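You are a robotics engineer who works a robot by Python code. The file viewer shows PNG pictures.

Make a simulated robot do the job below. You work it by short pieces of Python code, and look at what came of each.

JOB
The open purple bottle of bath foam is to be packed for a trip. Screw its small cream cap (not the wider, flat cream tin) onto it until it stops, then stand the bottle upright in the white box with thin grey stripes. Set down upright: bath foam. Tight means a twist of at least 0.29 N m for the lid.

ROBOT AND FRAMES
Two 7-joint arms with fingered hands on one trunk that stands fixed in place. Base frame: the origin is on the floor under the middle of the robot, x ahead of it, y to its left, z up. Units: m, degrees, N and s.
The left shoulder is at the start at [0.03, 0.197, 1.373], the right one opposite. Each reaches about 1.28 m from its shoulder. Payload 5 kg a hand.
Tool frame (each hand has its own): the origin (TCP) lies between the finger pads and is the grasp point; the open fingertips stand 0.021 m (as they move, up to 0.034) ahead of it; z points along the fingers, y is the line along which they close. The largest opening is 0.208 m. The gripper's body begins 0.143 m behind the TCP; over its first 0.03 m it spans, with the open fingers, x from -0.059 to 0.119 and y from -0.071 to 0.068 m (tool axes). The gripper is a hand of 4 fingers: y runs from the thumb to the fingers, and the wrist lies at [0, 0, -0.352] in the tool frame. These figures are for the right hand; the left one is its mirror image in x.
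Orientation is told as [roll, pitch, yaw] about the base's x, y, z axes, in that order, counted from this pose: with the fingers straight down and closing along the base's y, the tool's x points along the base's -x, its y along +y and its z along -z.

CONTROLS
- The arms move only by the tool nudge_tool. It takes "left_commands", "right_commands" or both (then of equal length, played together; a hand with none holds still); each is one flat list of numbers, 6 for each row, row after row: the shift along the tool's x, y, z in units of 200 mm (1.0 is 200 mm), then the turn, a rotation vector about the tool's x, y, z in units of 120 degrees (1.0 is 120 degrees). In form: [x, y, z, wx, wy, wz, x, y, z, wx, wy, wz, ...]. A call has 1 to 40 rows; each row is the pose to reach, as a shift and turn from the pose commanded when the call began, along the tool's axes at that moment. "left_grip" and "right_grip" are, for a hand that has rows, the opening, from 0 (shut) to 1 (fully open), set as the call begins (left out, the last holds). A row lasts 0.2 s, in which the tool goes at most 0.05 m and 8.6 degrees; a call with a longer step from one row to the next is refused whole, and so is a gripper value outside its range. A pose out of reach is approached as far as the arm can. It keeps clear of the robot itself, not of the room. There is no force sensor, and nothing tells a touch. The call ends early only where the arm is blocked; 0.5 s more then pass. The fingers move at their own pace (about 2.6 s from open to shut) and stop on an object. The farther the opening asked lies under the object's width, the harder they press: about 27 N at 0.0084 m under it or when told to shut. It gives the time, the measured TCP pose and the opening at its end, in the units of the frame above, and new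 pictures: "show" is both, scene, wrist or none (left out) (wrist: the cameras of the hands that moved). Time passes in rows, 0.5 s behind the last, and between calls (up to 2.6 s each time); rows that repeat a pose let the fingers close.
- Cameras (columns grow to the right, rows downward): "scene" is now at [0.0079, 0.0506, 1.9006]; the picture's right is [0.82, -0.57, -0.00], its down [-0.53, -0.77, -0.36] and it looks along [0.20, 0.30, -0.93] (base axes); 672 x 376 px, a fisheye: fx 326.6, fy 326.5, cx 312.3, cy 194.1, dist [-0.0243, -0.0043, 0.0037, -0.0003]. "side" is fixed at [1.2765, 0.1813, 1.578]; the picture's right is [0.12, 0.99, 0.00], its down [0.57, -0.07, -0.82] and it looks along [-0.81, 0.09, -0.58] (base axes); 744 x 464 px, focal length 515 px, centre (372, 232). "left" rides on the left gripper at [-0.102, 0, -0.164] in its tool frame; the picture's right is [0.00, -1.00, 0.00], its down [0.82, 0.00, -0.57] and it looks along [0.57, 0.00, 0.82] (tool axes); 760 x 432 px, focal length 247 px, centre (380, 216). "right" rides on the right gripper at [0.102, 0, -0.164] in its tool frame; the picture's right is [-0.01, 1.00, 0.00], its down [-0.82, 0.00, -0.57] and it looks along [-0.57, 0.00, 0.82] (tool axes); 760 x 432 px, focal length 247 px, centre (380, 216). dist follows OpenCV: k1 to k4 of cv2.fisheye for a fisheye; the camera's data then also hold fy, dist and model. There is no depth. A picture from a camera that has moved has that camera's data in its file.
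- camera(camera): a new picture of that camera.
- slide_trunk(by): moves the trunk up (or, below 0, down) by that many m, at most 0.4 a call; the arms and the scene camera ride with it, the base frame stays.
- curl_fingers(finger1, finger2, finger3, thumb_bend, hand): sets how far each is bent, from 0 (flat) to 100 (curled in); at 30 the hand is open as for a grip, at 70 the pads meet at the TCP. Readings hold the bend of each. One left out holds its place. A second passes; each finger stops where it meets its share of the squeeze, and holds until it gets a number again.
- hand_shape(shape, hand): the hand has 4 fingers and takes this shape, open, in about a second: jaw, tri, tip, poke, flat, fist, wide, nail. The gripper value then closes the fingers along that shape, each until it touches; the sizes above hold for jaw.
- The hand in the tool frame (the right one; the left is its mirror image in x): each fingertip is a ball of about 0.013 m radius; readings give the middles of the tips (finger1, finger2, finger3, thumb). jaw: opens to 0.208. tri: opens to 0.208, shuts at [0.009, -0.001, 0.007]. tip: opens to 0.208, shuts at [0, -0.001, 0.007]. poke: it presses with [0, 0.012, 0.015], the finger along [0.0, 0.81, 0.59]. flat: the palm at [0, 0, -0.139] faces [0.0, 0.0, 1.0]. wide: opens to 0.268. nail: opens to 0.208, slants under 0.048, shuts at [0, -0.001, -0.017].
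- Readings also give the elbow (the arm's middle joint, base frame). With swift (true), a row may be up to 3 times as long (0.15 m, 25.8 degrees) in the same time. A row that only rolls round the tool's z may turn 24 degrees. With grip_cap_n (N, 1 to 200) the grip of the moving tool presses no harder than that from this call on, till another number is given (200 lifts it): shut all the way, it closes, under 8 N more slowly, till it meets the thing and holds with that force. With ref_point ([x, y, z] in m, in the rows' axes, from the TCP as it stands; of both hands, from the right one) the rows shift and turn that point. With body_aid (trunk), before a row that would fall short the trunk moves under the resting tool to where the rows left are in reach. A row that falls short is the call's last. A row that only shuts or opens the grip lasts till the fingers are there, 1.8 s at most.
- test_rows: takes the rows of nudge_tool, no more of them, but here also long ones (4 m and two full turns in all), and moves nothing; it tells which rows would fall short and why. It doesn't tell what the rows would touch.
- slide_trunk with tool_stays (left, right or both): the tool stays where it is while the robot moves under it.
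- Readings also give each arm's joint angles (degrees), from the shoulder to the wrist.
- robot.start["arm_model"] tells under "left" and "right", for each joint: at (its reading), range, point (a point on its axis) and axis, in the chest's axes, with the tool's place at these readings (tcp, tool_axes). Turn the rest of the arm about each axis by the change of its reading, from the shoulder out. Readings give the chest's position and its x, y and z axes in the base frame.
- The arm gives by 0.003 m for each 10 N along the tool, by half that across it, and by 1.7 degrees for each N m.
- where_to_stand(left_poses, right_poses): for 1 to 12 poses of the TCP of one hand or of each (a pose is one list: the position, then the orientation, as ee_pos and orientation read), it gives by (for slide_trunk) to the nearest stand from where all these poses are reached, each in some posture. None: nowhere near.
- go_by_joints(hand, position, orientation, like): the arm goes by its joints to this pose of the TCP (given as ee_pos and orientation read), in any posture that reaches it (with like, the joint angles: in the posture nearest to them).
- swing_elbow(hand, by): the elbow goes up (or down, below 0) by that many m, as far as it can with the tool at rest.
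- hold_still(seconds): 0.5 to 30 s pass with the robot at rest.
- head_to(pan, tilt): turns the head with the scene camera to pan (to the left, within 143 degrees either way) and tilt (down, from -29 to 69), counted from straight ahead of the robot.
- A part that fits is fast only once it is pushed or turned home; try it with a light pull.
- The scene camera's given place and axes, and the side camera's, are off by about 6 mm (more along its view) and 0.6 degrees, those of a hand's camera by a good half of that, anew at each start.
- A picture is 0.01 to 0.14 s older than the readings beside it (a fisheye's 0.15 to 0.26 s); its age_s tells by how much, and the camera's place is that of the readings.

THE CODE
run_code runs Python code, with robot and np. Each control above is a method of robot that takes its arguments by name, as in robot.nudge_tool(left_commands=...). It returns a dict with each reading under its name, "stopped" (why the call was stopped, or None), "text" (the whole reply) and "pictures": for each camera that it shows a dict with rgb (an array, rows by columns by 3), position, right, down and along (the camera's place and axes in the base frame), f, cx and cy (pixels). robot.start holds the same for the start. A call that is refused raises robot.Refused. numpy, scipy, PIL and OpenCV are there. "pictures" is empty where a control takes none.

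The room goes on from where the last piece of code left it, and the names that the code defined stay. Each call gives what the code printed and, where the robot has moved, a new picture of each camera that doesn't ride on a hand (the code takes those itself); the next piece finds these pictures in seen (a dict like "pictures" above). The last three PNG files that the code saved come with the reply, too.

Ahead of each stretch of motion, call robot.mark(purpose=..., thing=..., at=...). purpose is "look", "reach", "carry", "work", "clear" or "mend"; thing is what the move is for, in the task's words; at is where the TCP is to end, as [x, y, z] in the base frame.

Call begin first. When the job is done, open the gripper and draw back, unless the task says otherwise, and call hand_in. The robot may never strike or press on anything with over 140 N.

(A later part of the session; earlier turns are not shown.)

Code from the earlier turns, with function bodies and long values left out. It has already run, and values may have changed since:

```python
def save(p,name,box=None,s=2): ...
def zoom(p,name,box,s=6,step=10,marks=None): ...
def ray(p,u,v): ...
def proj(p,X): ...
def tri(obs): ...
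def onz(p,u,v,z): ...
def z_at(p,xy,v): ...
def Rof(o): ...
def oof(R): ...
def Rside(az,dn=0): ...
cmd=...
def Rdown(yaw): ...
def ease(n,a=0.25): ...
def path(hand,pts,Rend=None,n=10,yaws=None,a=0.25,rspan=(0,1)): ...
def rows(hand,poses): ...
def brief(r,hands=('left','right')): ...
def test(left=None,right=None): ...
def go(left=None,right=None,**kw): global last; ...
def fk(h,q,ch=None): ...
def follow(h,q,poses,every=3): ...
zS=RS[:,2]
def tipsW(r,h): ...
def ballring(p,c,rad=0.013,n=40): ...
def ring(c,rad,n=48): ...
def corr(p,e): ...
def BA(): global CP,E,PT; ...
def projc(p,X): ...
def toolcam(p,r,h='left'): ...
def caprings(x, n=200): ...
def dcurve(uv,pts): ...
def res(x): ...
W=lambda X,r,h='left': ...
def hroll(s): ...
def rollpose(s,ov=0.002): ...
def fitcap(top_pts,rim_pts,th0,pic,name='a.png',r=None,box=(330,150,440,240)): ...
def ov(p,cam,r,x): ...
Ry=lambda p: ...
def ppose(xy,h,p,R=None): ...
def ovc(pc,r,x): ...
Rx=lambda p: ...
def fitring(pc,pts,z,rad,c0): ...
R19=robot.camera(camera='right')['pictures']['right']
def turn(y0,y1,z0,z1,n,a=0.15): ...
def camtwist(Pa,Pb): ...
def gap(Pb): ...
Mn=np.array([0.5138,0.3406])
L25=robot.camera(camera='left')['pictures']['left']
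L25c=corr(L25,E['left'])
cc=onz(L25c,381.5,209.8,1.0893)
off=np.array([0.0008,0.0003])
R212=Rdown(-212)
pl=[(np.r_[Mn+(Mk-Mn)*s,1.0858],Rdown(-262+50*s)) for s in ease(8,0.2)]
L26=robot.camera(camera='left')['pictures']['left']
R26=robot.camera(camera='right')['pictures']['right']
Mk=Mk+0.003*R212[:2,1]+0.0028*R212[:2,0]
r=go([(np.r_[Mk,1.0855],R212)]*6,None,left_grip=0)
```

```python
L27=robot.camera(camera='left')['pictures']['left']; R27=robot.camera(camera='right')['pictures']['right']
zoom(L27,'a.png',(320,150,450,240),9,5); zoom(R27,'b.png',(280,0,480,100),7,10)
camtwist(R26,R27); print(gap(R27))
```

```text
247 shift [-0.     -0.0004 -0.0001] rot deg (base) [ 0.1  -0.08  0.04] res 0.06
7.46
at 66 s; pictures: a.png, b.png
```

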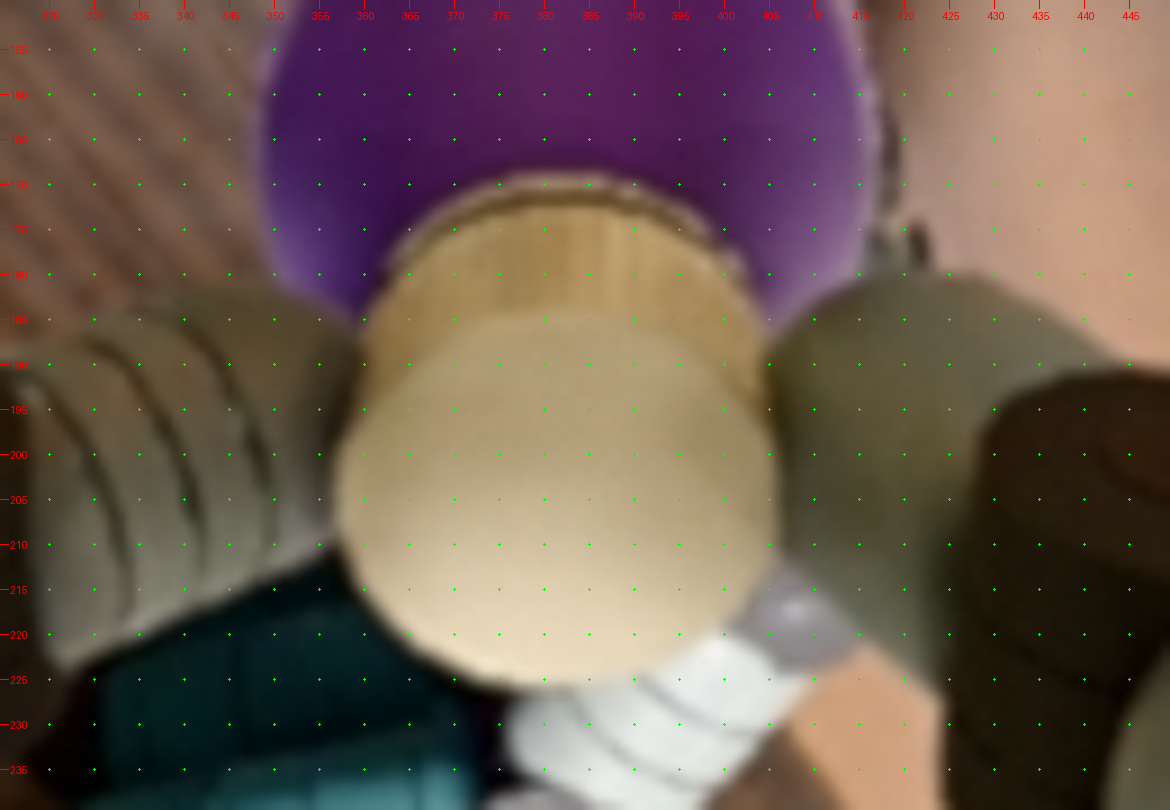

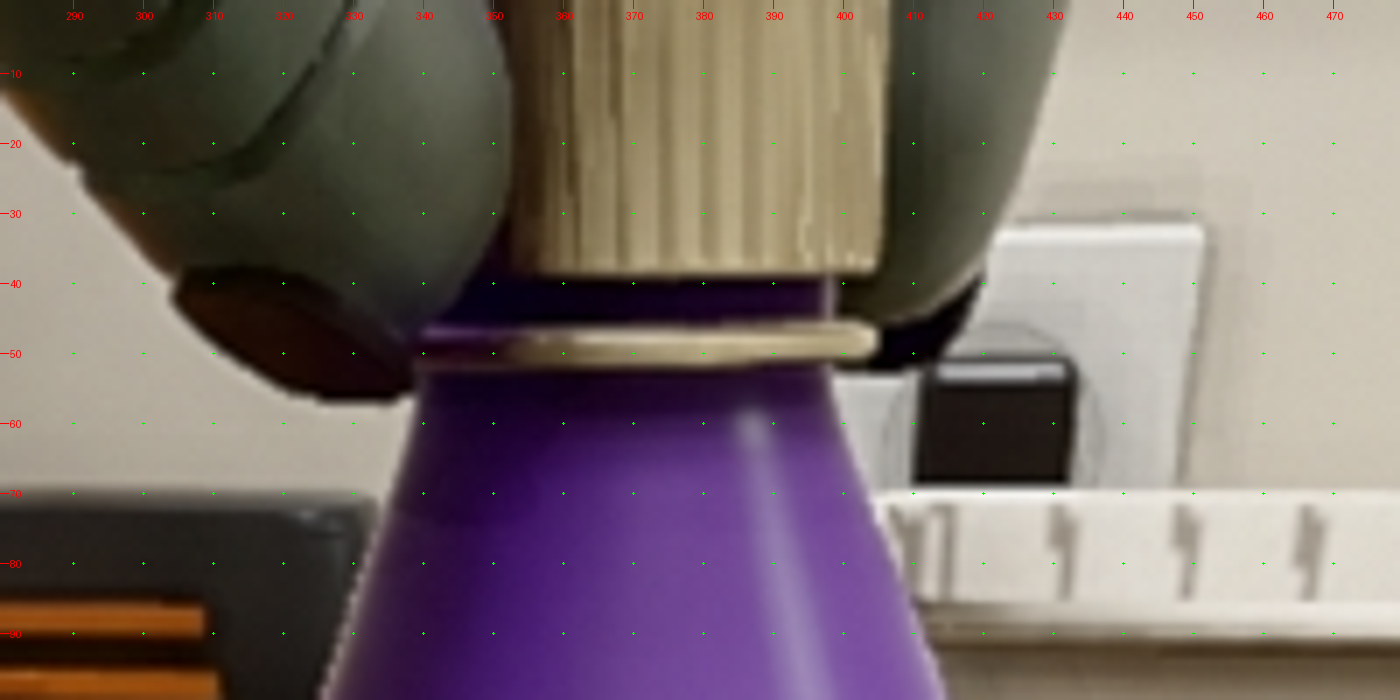

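```python
robot.mark(purpose='work',thing='small cream cap',at=[float(Mk[0]),float(Mk[1]),1.0855])
r=go([(np.r_[Mk,1.0855],Rdown(-212-a)) for a in(3,7,11,13)],None); r28=r; brief(r,['right'])
L28=robot.camera(camera='left')['pictures']['left']; R28=robot.camera(camera='right')['pictures']['right']
zoom(L28,'a.png',(320,150,450,240),9,5); zoom(R28,'b.png',(280,0,480,100),7,10); save(R28,'c.png')
camtwist(R27,R28); print(gap(R28))
```

```text
left rows 4 max step [0. 4.]
t 67.3 stopped None
left [0.5116, 0.3334, 1.0856] [0.4, 0.0, 136.2] open 0.0317 bend [14.0, 64.0, 25.0, 64.0] 
  J [48.6, 23.5, 42.3, 125.0, -51.9, 46.9, -103.1] elbow [0.1986, 0.4793, 1.7226] 
  tips [[-0.0371, 0.1398, -0.0003], [-0.0004, 0.0285, 0.0083], [0.0374, 0.1239, 0.0053], [-0.0004, -0.0301, 0.0047]]
chest [0.0047, 0.0023, 1.3715]
t 67.3 stopped None
right [0.5196, 0.3343, 0.9639] [-66.1, 89.9, -150.4] open 0.0609 bend [61.0, 61.0, 61.0, 56.0] 
  J [17.4, 89.2, 22.1, 95.0, 64.4, 48.3, -81.8] elbow [0.4939, -0.304, 1.3016] 
  tips [[0.0374, 0.036, 0.0069], [0.0, 0.0364, 0.0089], [-0.037, 0.0359, 0.0074], [0.0, -0.0508, 0.0058]]
chest [0.0047, 0.0023, 1.3715]
224 shift [-0.0016 -0.0004  0.0002] rot deg (base) [-0.09  0.09 -1.16] res 0.17
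7.83
at 67 s; pictures: scene, side, a.png, b.png, c.png
```

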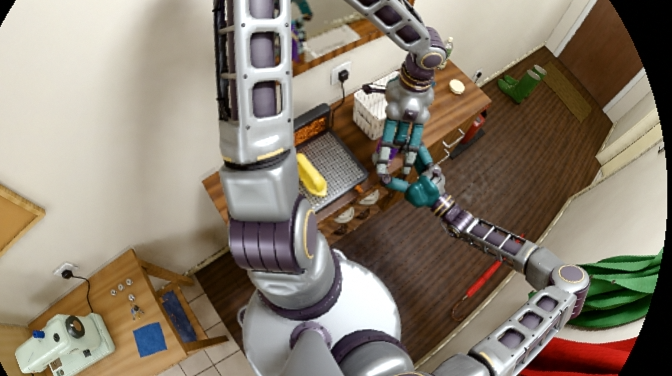

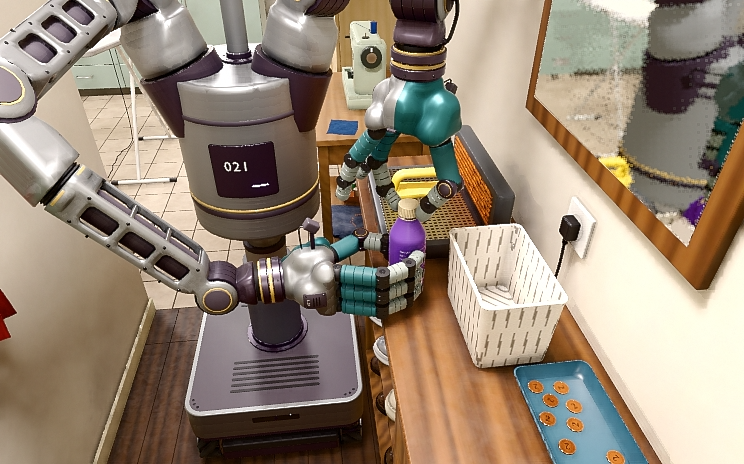

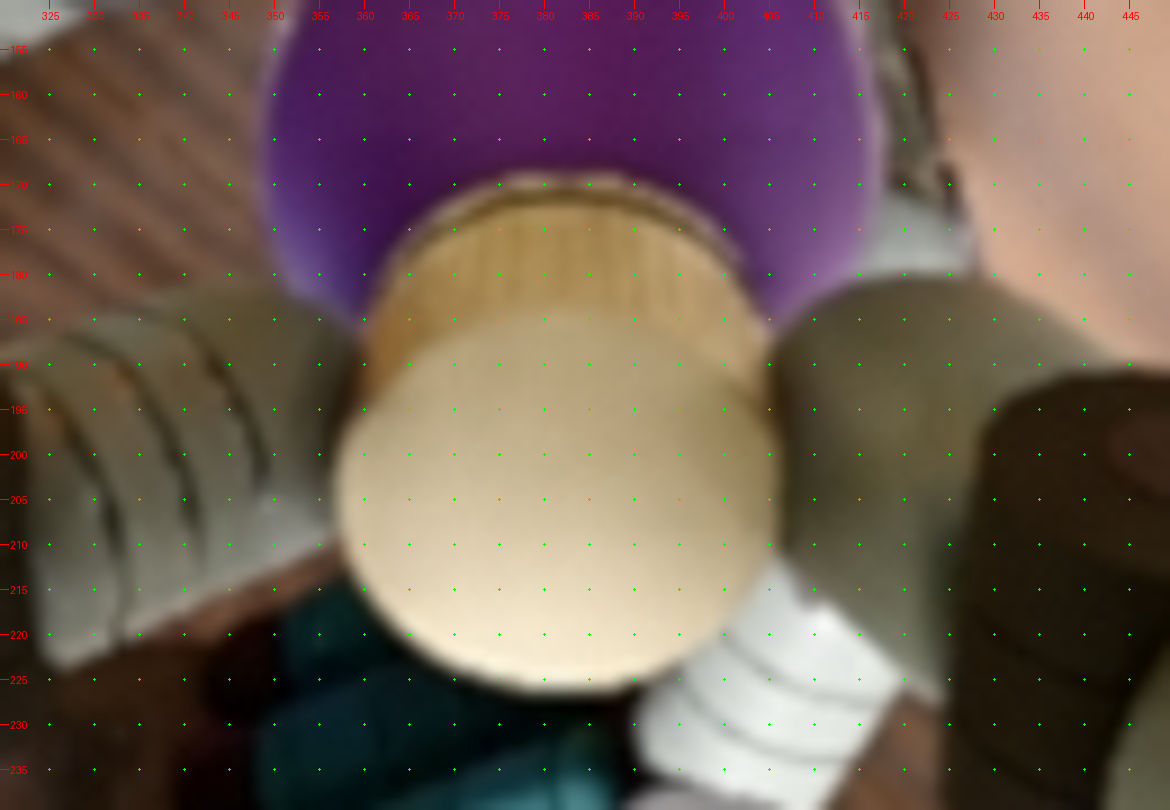

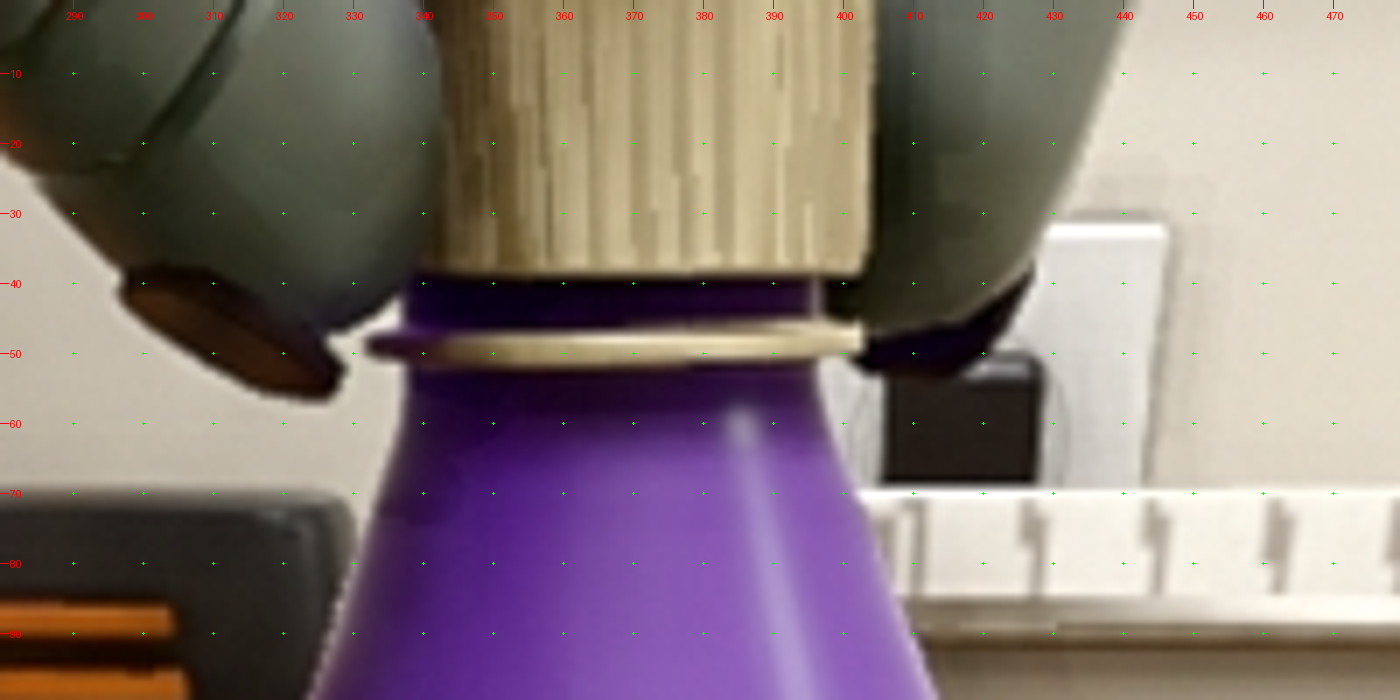

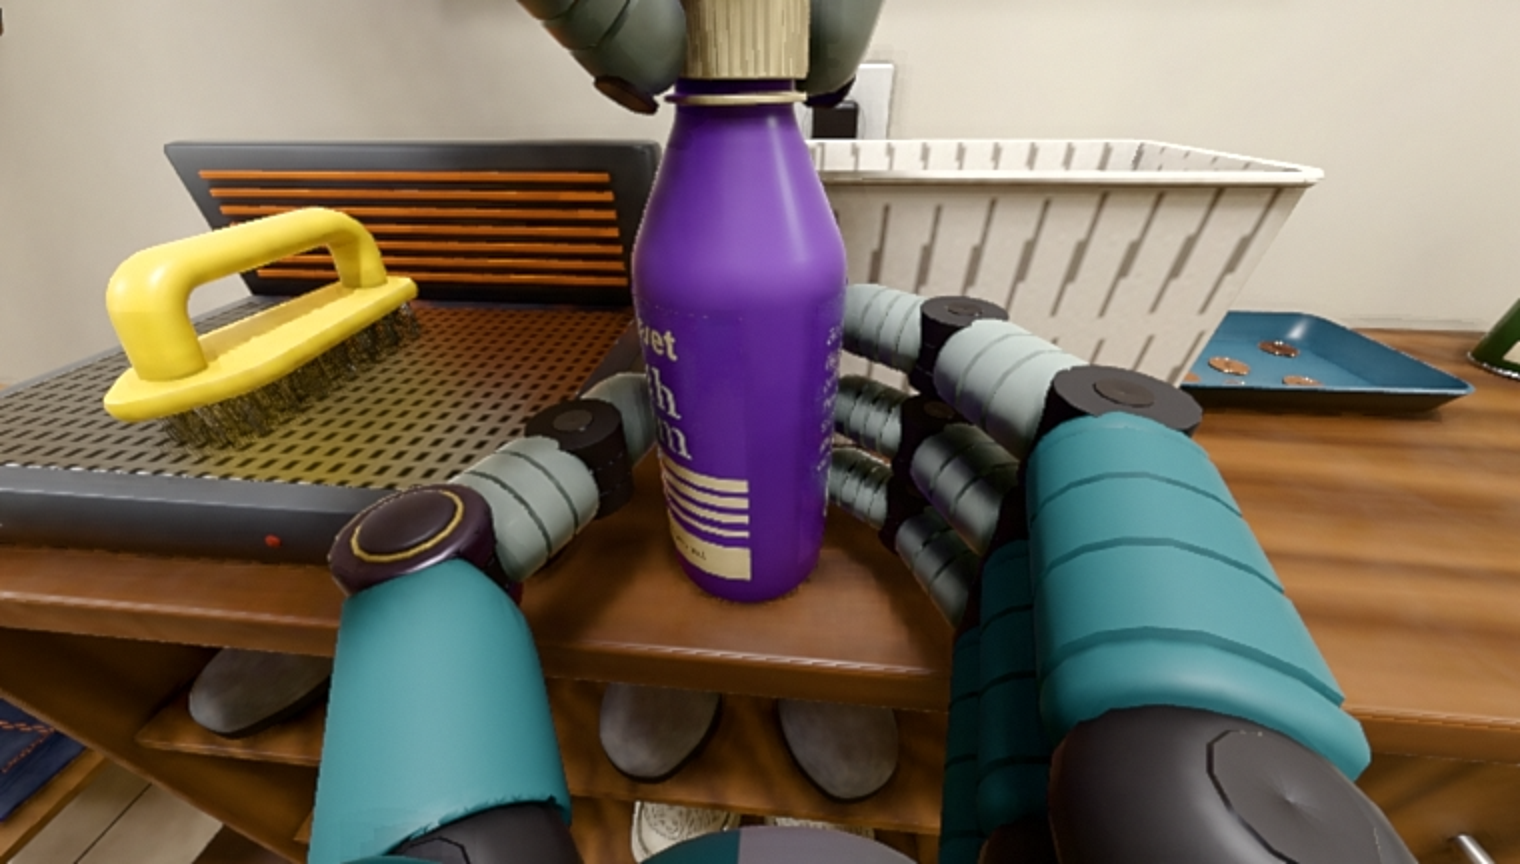

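```python
BC=np.mean([PT[k] for k in('b1','b2','b3','b4')],0); print(BC)
Bx=np.array([0.632,0.473])
for yw in (0,35,90,135):
    print('yaw change',yw)
    pl=path('left',[[Mk[0],Mk[1],1.17],[Mk[0]+0.004,Mk[1]+0.005,1.25],[0.56,0.39,1.275],[*Bx,1.262]],yaws=yw,n=20,rspan=(0.2,1),a=0.2)
    q=follow('left',r28['left_joint angles'],pl+[(np.r_[Bx,z],pl[-1][1]) for z in(1.22,1.18,1.14,1.09)],8)
```

```text
[0.6326 0.475  1.037 ]
yaw change 0
0 [  48.   24.   42.  125.  -52.   47. -104.] elbow [0.202 0.481 1.72 ] wrist [0.513 0.333 1.44 ]
8 [  53.   10.   51.  118.  -33.   60. -119.] elbow [0.125 0.422 1.786] wrist [0.516 0.337 1.594]
16 [  52.   22.   48.   95.  -39.   72. -128.] elbow [0.186 0.48  1.729] wrist [0.616 0.455 1.621]
23 [  51.   35.   41.   99.  -50.   58. -122.] elbow [0.243 0.527 1.65 ] wrist [0.632 0.473 1.442]
yaw change 35
0 [  48.   24.   42.  125.  -52.   47. -104.] elbow [0.202 0.481 1.72 ] wrist [0.513 0.333 1.44 ]
8 [  52.   10.   50.  118.  -33.   59. -109.] elbow [0.126 0.419 1.788] wrist [0.516 0.337 1.594]
16 [ 49.  21.  43.  95. -37.  71. -98.] elbow [0.187 0.47  1.736] wrist [0.616 0.455 1.621]
23 [ 48.  34.  36.  99. -48.  57. -89.] elbow [0.248 0.515 1.66 ] wrist [0.632 0.473 1.442]
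yaw change 90
0 [  48.   24.   42.  125.  -52.   47. -104.] elbow [0.202 0.481 1.72 ] wrist [0.513 0.333 1.44 ]
8 [ 50.  10.  47. 118. -32.  59. -94.] elbow [0.126 0.415 1.79 ] wrist [0.516 0.337 1.594]
16 [ 44.  20.  37.  95. -34.  69. -49.] elbow [0.189 0.456 1.744] wrist [0.616 0.454 1.621]
23 [ 43.  32.  30.  99. -44.  55. -37.] elbow [0.254 0.498 1.673] wrist [0.632 0.473 1.442]
yaw change 135
0 [  48.   24.   42.  125.  -52.   47. -104.] elbow [0.202 0.481 1.72 ] wrist [0.513 0.333 1.44 ]
8 [ 48.   9.  45. 118. -32.  59. -81.] elbow [0.126 0.412 1.791] wrist [0.516 0.337 1.594]
16 [ 40.  19.  32.  95. -32.  68. -10.] elbow [0.191 0.447 1.75 ] wrist [0.616 0.454 1.621]
23 [ 40.  31.  25.  99. -41.  53.   6.] elbow [0.259 0.486 1.681] wrist [0.632 0.473 1.442]
at 67 s; pictures: none, as the robot has not moved
```

```python
robot.mark(purpose='clear',thing='bath foam bottle',at=[float(x) for x in cmd['right'][0]-0.11*zS])
r=go(None,[cmd['right']],right_grip=0.55); brief(r,['left'])
n=22
hold=lambda p,k:[p]*k
pr=path('right',[cmd['right'][0]-0.11*zS+[0.01,0,0.01]],n=8); pr=pr+hold(pr[-1],n-8)
pl=path('left',[[Mk[0],Mk[1],1.17],[Mk[0]+0.003,Mk[1]+0.004,1.255],[0.56,0.39,1.28],[*Bx,1.268]],yaws=45,n=n-2,rspan=(0.3,1),a=0.25); pl=hold(cmd['left'],2)+pl
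for p_,R_ in pl[6:]: print(p_.round(3),round(p_[2]-0.1986,3))
r=test(pl,pr)
```

```text
right rows 1 max step [0 0]
t 69.1 stopped None
right [0.5195, 0.3341, 0.9629] [-81.7, 89.8, -164.7] open 0.1148 bend [48.0, 48.0, 48.0, 48.0] 
  J [16.5, 89.0, 21.5, 94.0, 63.2, 49.5, -80.1] elbow [0.493, -0.2982, 1.3017] 
  tips [[0.0368, 0.0702, 0.008], [-0.0001, 0.0698, 0.0089], [-0.036, 0.07, 0.0074], [-0.0007, -0.0738, 0.0054]]
chest [0.0047, 0.0024, 1.3715]
t 69.1 stopped None
left [0.5115, 0.3329, 1.0858] [0.3, 0.0, 135.1] open 0.0316 bend [14.0, 64.0, 25.0, 64.0] 
  J [48.6, 23.6, 42.4, 125.1, -52.1, 47.1, -104.0] elbow [0.1989, 0.4802, 1.7249] 
  tips [[-0.0371, 0.1398, -0.0003], [-0.0004, 0.0285, 0.0083], [0.0374, 0.1239, 0.0053], [-0.0004, -0.0301, 0.0047]]
chest [0.0047, 0.0024, 1.3715]
[0.513 0.333 1.145] 0.946
[0.513 0.333 1.168] 0.97
[0.514 0.334 1.194] 0.995
[0.514 0.335 1.221] 1.022
[0.515 0.336 1.244] 1.045
[0.517 0.339 1.259] 1.06
[0.529 0.353 1.27 ] 1.071
[0.547 0.374 1.278] 1.079
[0.563 0.394 1.28 ] 1.081
[0.578 0.411 1.28 ] 1.081
[0.593 0.429 1.279] 1.08
[0.607 0.444 1.277] 1.078
[0.618 0.457 1.274] 1.075
[0.626 0.466 1.271] 1.072
[0.63  0.471 1.269] 1.07
[0.632 0.473 1.268] 1.069
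left rows 22 max step [0.029 4.286]
right rows 22 max step [0.019 0.   ]
every row is in reach
left fingertips at the last pose, as now bent (base frame): [[0.594, 0.333, 1.268], [0.631, 0.445, 1.26], [0.668, 0.349, 1.262], [0.631, 0.503, 1.263]]
right fingertips at the last pose, as now bent (base frame): [[0.611, 0.241, 1.009], [0.611, 0.242, 0.972], [0.611, 0.241, 0.935], [0.469, 0.221, 0.971]]
at 69 s; pictures: scene, side
```

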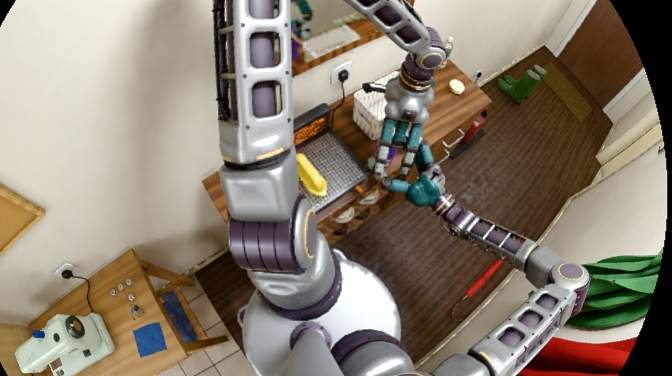

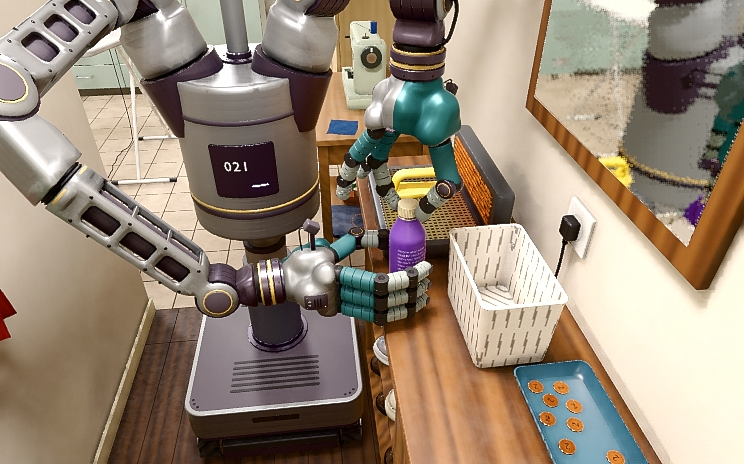

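```python
robot.mark(purpose='carry',thing='bath foam bottle',at=[0.632,0.473,1.089])
r=go(pl,pr); r29=r
L29=robot.camera(camera='left')['pictures']['left']; R29=robot.camera(camera='right')['pictures']['right']; D29=robot.camera(camera='side')['pictures']['side']
save(L29,'a.png'); save(R29,'b.png')
D29c=corr(D29,E['side']); tcp=np.array(r['left_ee_pos'])
zoom(D29,'c.png',(420,60,620,380),3.5,20,np.vstack([projc(D29c,ring(tcp-[0,0,0.1986],0.031)),projc(D29c,ring(tcp+[0,0,0.0035],0.019))]))
```

```text
left rows 22 max step [0.029 4.286]
right rows 22 max step [0.019 0.   ]
t 73.8 stopped None
left [0.6314, 0.4735, 1.2665] [0.1, -0.2, 180.1] open 0.0319 bend [14.0, 64.0, 25.0, 64.0] 
  J [47.4, 22.4, 41.5, 91.7, -36.5, 71.7, -86.5] elbow [0.1919, 0.4742, 1.7283] 
  tips [[-0.0371, 0.1398, -0.0003], [-0.0004, 0.0285, 0.0083], [0.0374, 0.1239, 0.0053], [-0.0004, -0.0301, 0.0047]]
right [0.5421, 0.2223, 0.973] [-78.2, 89.9, -161.2] open 0.1148 bend [48.0, 48.0, 48.0, 48.0] 
  J [21.7, 82.0, 16.5, 95.7, 57.6, 57.1, -76.0] elbow [0.4791, -0.3625, 1.3402] 
  tips [[0.0368, 0.0702, 0.008], [-0.0001, 0.0698, 0.0089], [-0.036, 0.07, 0.0074], [-0.0002, -0.0726, 0.0051]]
chest [0.0056, 0.0011, 1.371]
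at 74 s; pictures: scene, side, a.png, b.png, c.png
```

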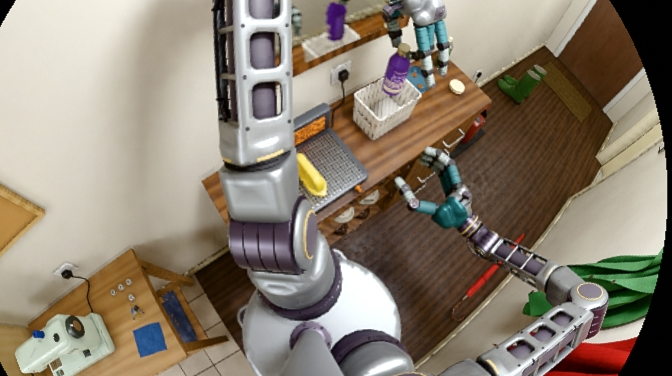

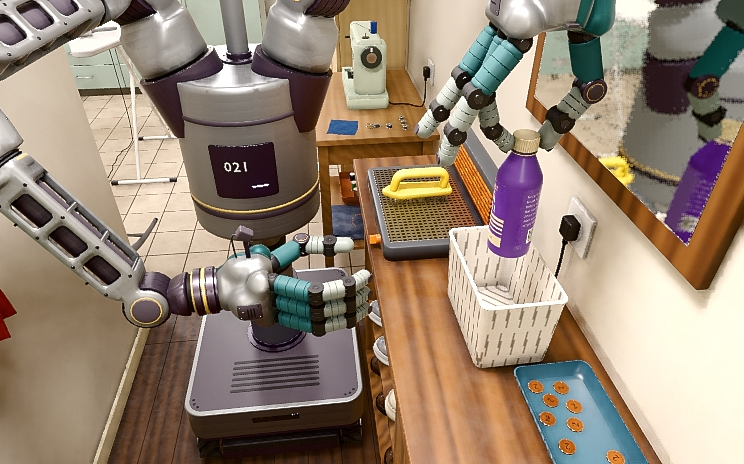

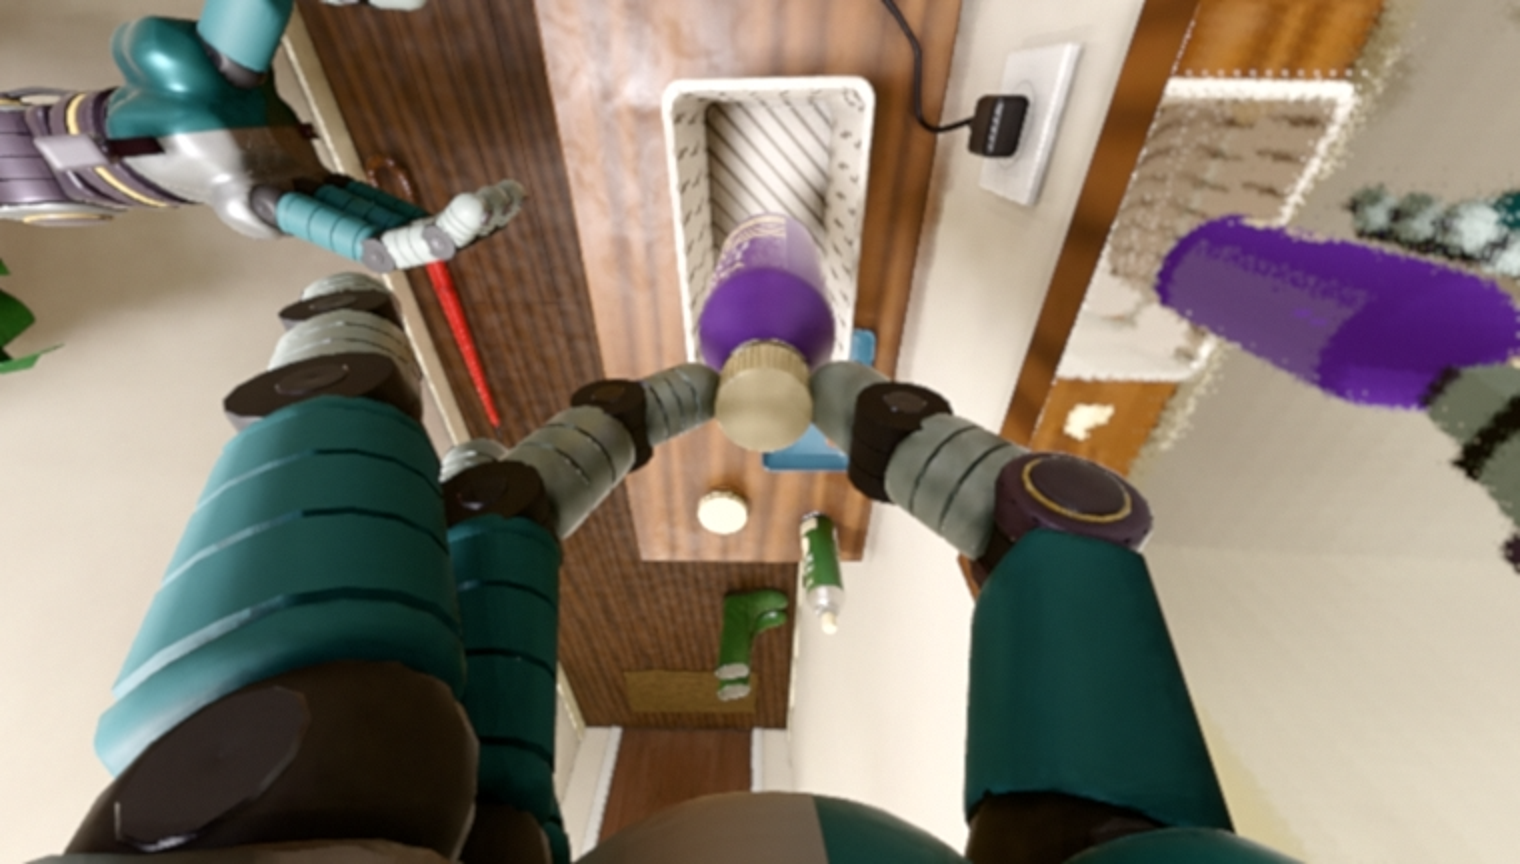

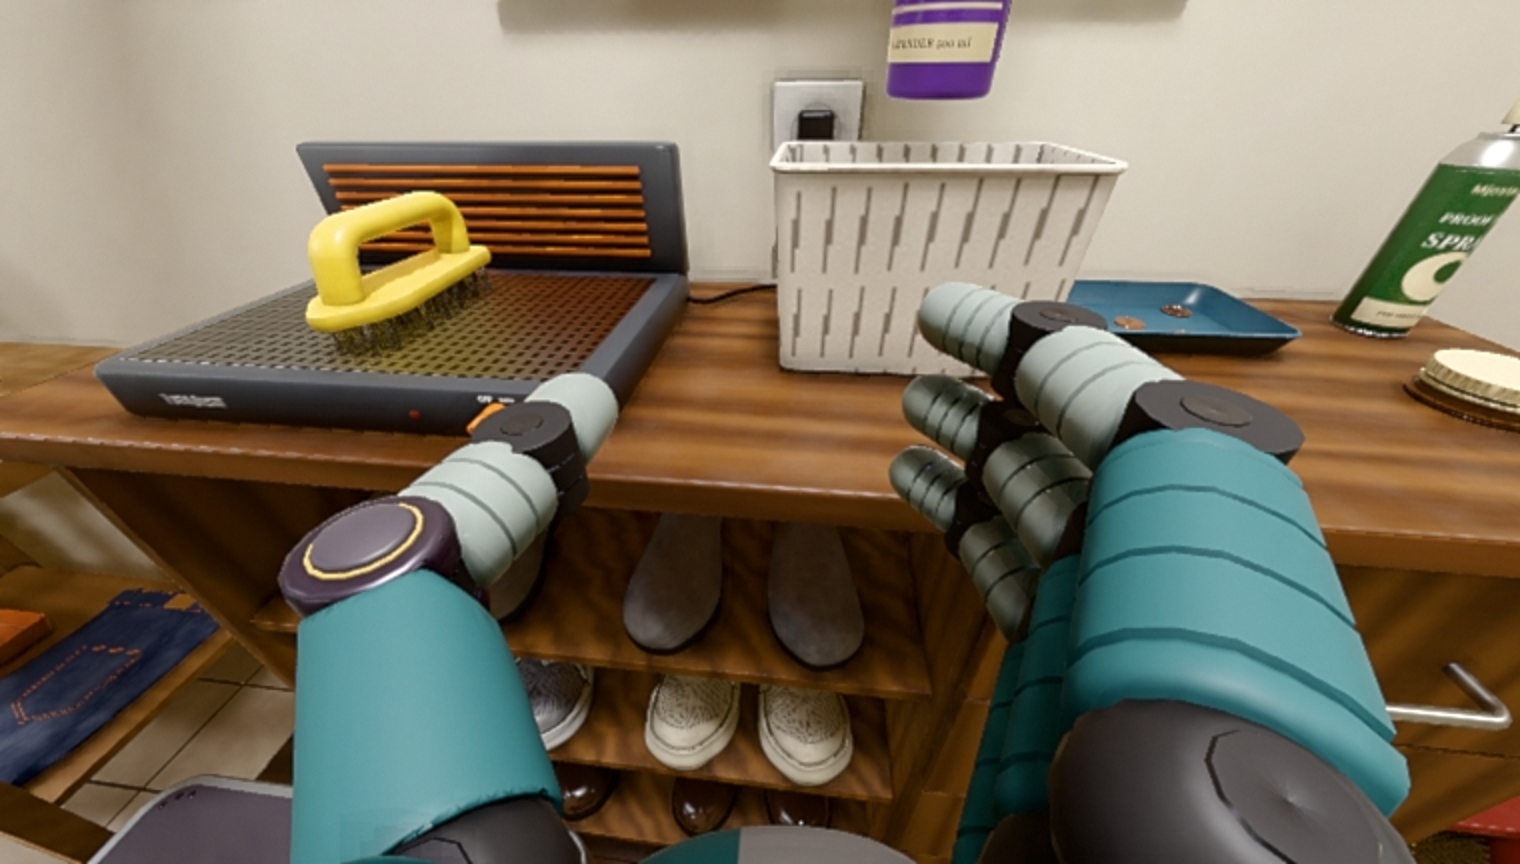

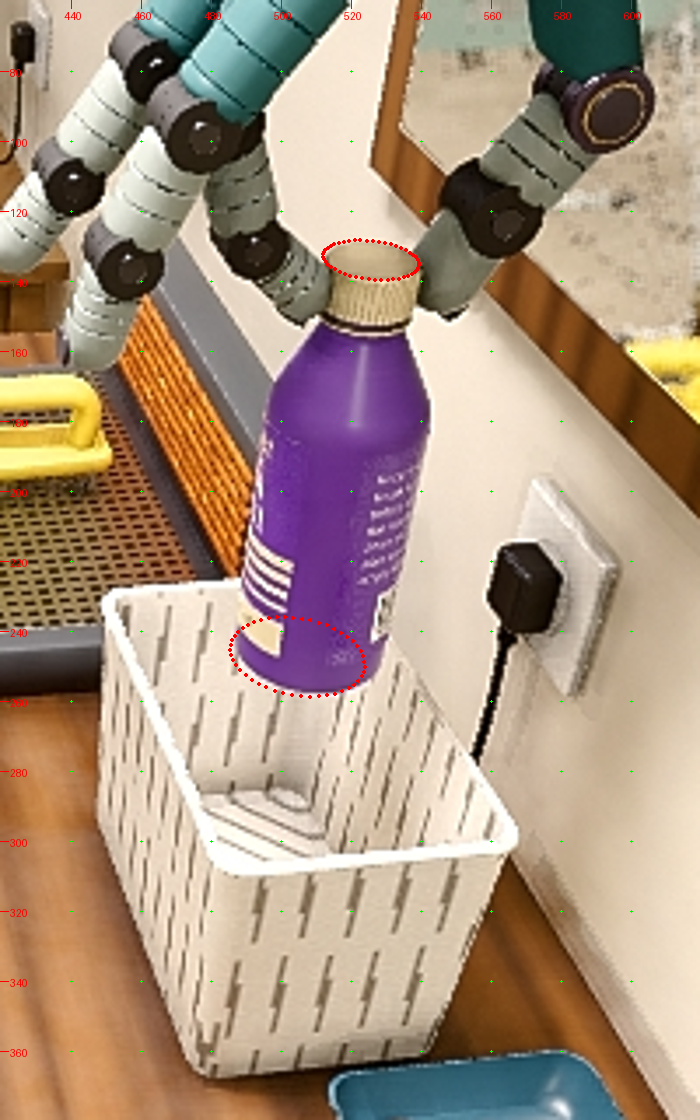

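```python
L29c=corr(L29,E['left'])
zoom(L29,'a.png',(325,30,445,130),9,5); zoom(D29,'b.png',(465,270,535,315),14,5)
for z in(0.889,0.895,0.905):
    print(z,onz(L29c,385,51,z),onz(D29c,490,286,z),onz(L29c,414,75,z),onz(D29c,512,297,z))
```

```text
0.889 [0.54   0.4802 0.889 ] [0.5273 0.5042 0.889 ] [0.5776 0.5363 0.889 ] [0.5639 0.5376 0.889 ]
0.895 [0.5399 0.4801 0.895 ] [0.5338 0.5014 0.895 ] [0.5771 0.5356 0.895 ] [0.5701 0.5345 0.895 ]
0.905 [0.5398 0.48   0.905 ] [0.5447 0.4968 0.905 ] [0.5763 0.5345 0.905 ] [0.5805 0.5293 0.905 ]
at 74 s; pictures: a.png, b.png
```

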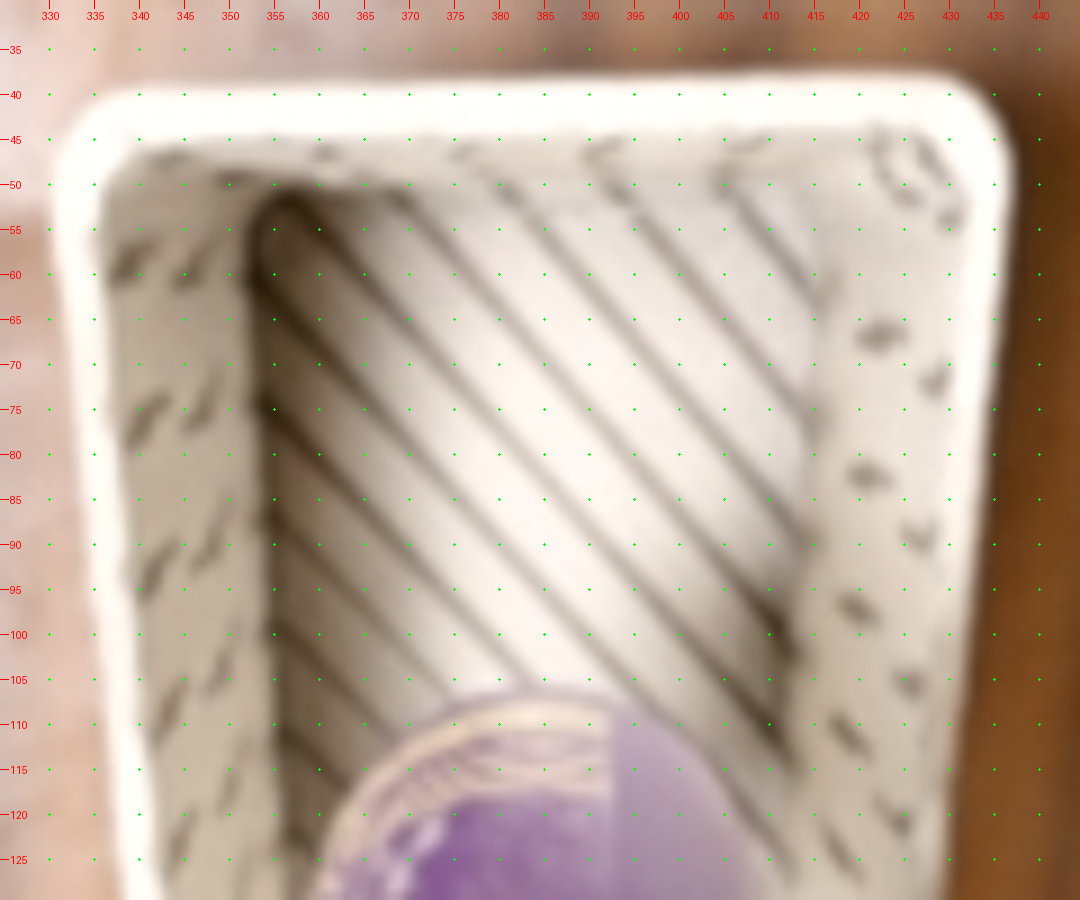

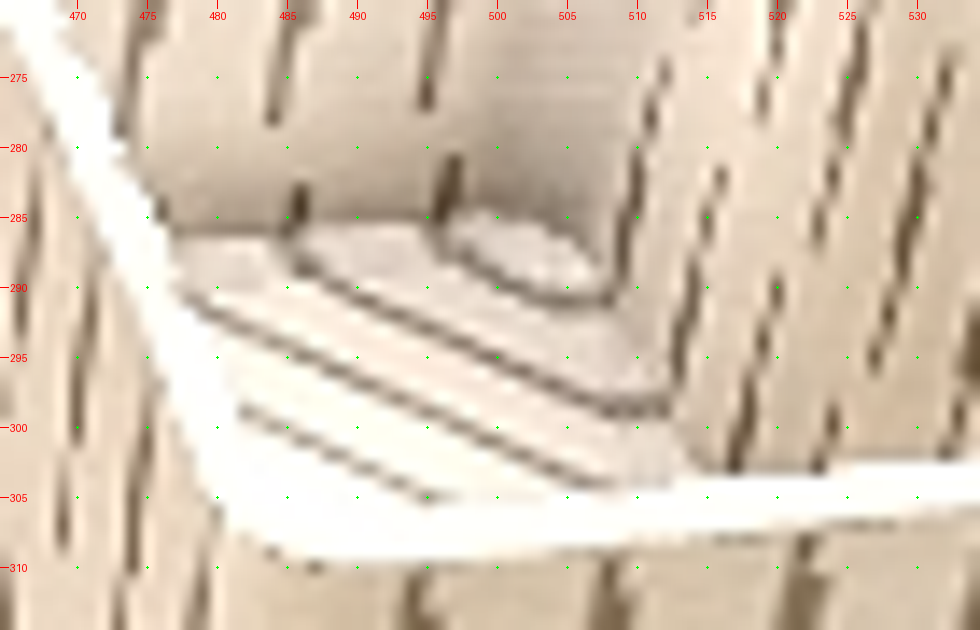

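```python
for z in(0.887,0.890,0.893,0.896,0.90):
    o=[]
    for la,lb,dp in(((397,56),(409,70),(497,293.8)),((385,56),(405,80),(492,297.3))):
        a=onz(L29c,la[0]+.5,la[1]+.5,z)[:2]; b=onz(L29c,lb[0]+.5,lb[1]+.5,z)[:2]; p=onz(D29c,dp[0]+.5,dp[1]+.5,z)[:2]
        t=(b-a)/np.linalg.norm(b-a); o.append(round(float(t[0]*(p-a)[1]-t[1]*(p-a)[0]),4))
    print(z,o)
```

```text
0.887 [0.0043, 0.0048]
0.89 [0.001, 0.0016]
0.893 [-0.0022, -0.0016]
0.896 [-0.0055, -0.0048]
0.9 [-0.0098, -0.0091]
at 74 s; pictures: none, as the robot has not moved
```

```python
Rf=cmd['left'][1]
pl=[(np.r_[Bx+[0,0.002*min(1,i/4)],z],Rf) for i,z in enumerate((1.26,1.243,1.22,1.195,1.17,1.146,1.126,1.111,1.101,1.095,1.091,1.0885))]
robot.mark(purpose='carry',thing='bath foam bottle',at=[0.632,0.475,1.0885])
r=go(pl,None); r30=r
L30=robot.camera(camera='left')['pictures']['left']; R30=robot.camera(camera='right')['pictures']['right']
save(L30,'a.png'); zoom(R30,'b.png',(370,0,600,200),5,10)
```

```text
left rows 12 max step [0.025 0.   ]
t 76.4 stopped None
left [0.6328, 0.4751, 1.0908] [0.0, -0.1, 180.0] open 0.0319 bend [14.0, 64.0, 25.0, 64.0] 
  J [47.9, 32.9, 36.1, 99.2, -47.2, 56.6, -79.4] elbow [0.2436, 0.5146, 1.663] 
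  tips [[-0.0371, 0.1398, -0.0003], [-0.0004, 0.0285, 0.0083], [0.0374, 0.1239, 0.0053], [-0.0004, -0.0301, 0.0047]]
chest [0.0052, 0.0011, 1.3708]
at 76 s; pictures: scene, side, a.png, b.png
```

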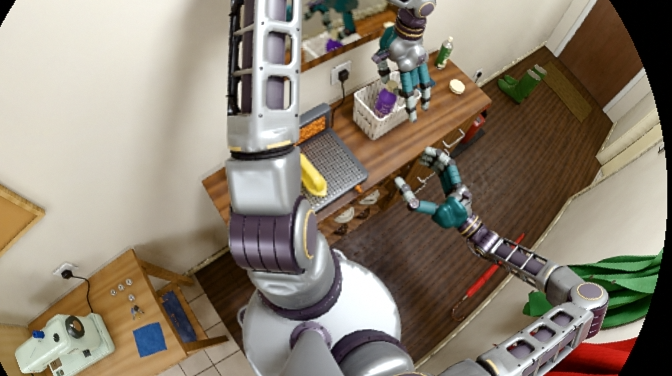

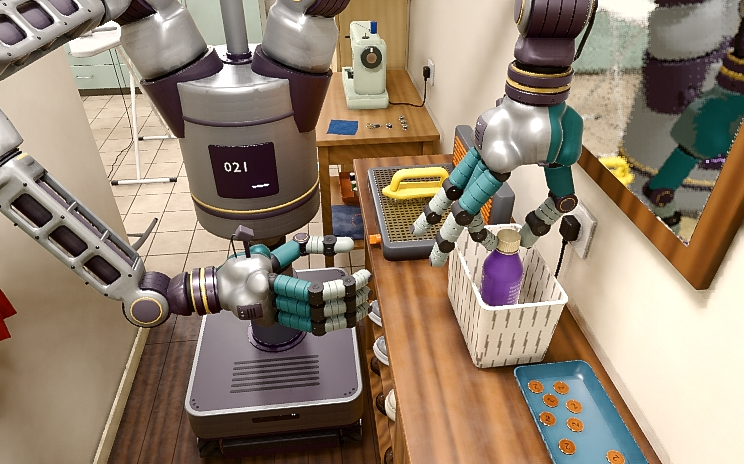

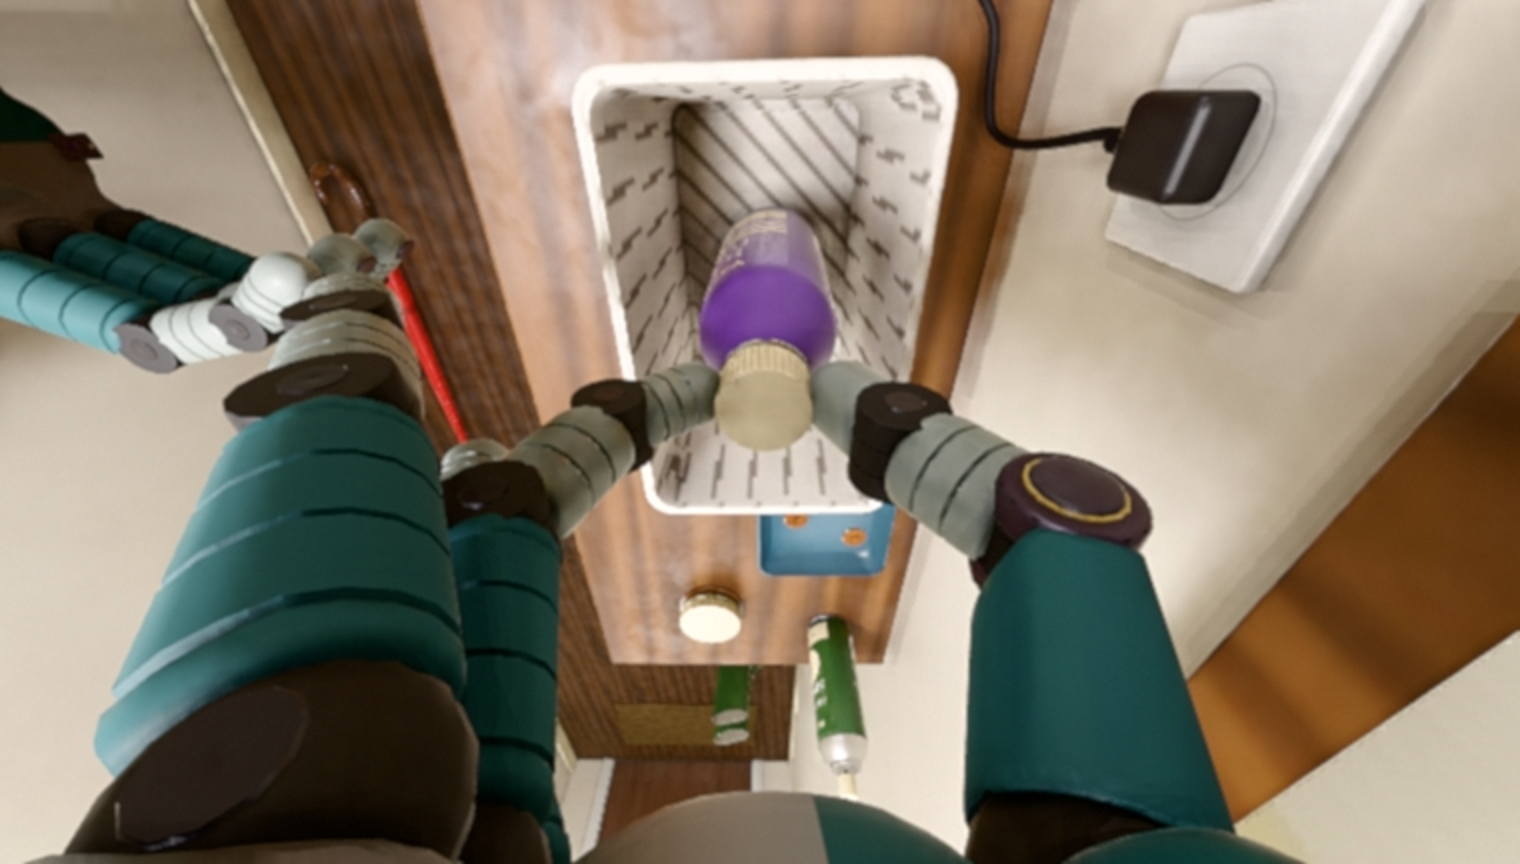

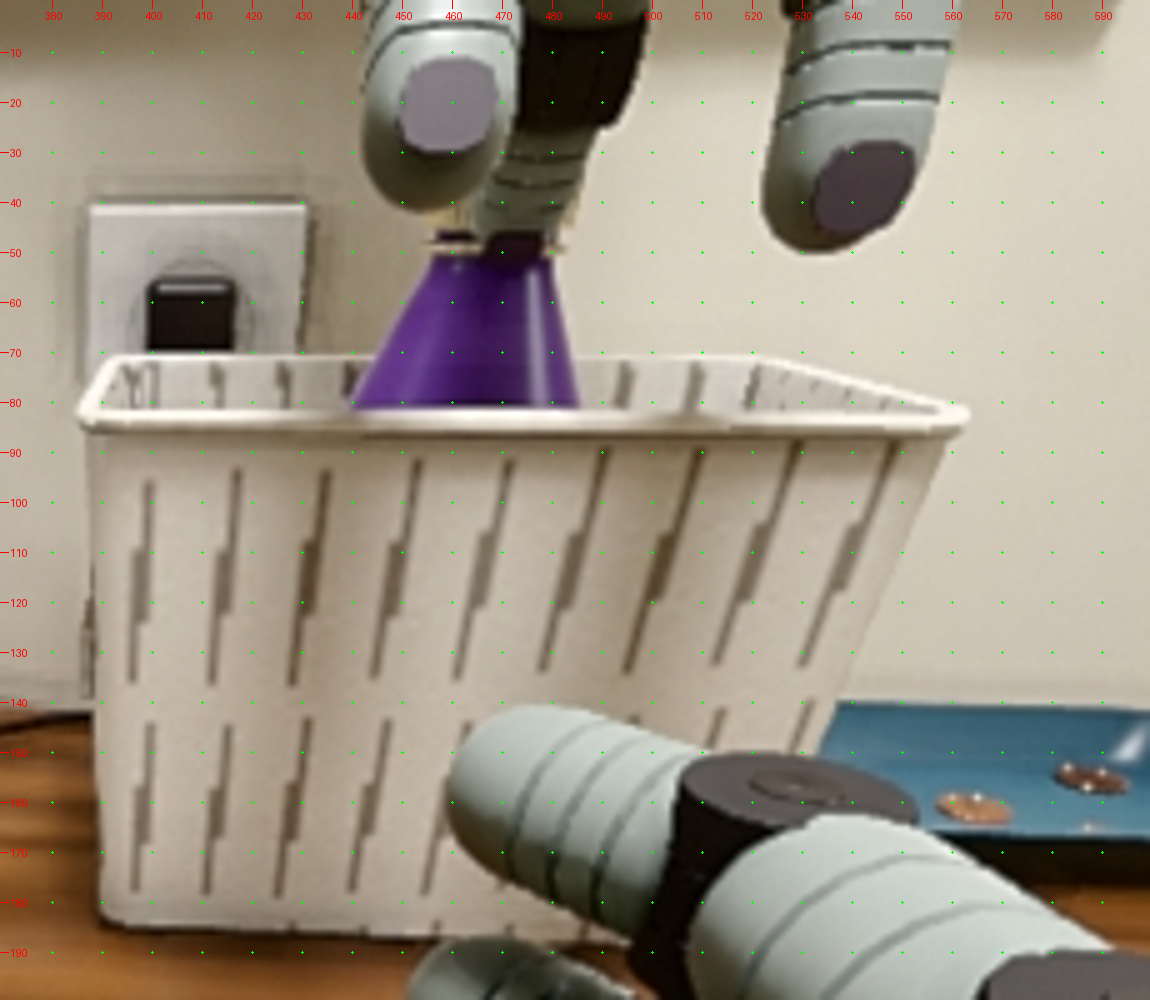

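```python
robot.mark(purpose='clear',thing='bath foam bottle',at=[0.60,0.37,1.25])
r=go([cmd['left']],None,left_grip=0.36)
if r['left_opening']>0.06:
    pl=path('left',[[0.632,0.474,1.15],[0.62,0.44,1.215],[0.60,0.37,1.25]],n=11)
    r=go(pl,None); r31=r
L31=robot.camera(camera='left')['pictures']['left']; R31=robot.camera(camera='right')['pictures']['right']; D31=robot.camera(camera='side')['pictures']['side']
save(L31,'a.png'); zoom(R31,'b.png',(370,0,600,200),5,10); zoom(D31,'c.png',(430,190,660,464),4,20)
```

```text
left rows 1 max step [0 0]
t 78.0 stopped None
left [0.6315, 0.4764, 1.0881] [0.0, -0.1, 180.0] open 0.074 bend [1.0, 56.0, 0.0, 56.0] 
  J [48.0, 32.9, 36.0, 99.4, -47.2, 56.4, -79.3] elbow [0.2436, 0.5146, 1.663] 
  tips [[-0.0364, 0.1624, -0.0175], [0.0008, 0.0493, 0.0087], [0.0374, 0.164, -0.0187], [-0.0011, -0.0526, 0.0063]]
chest [0.0054, 0.0011, 1.3708]
left rows 11 max step [0.028 0.   ]
t 80.5 stopped None
left [0.5992, 0.3694, 1.2501] [-0.4, 0.1, 179.9] open 0.0741 bend [0.0, 55.0, 0.0, 56.0] 
  J [43.4, 18.5, 43.2, 104.3, -36.5, 65.9, -75.5] elbow [0.1815, 0.4472, 1.7565] 
  tips [[-0.0359, 0.164, -0.0196], [0.0008, 0.0493, 0.0087], [0.0374, 0.164, -0.0187], [-0.0011, -0.0526, 0.0063]]
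chest [0.0052, 0.0006, 1.3712]
at 81 s; pictures: scene, side, a.png, b.png, c.png
```

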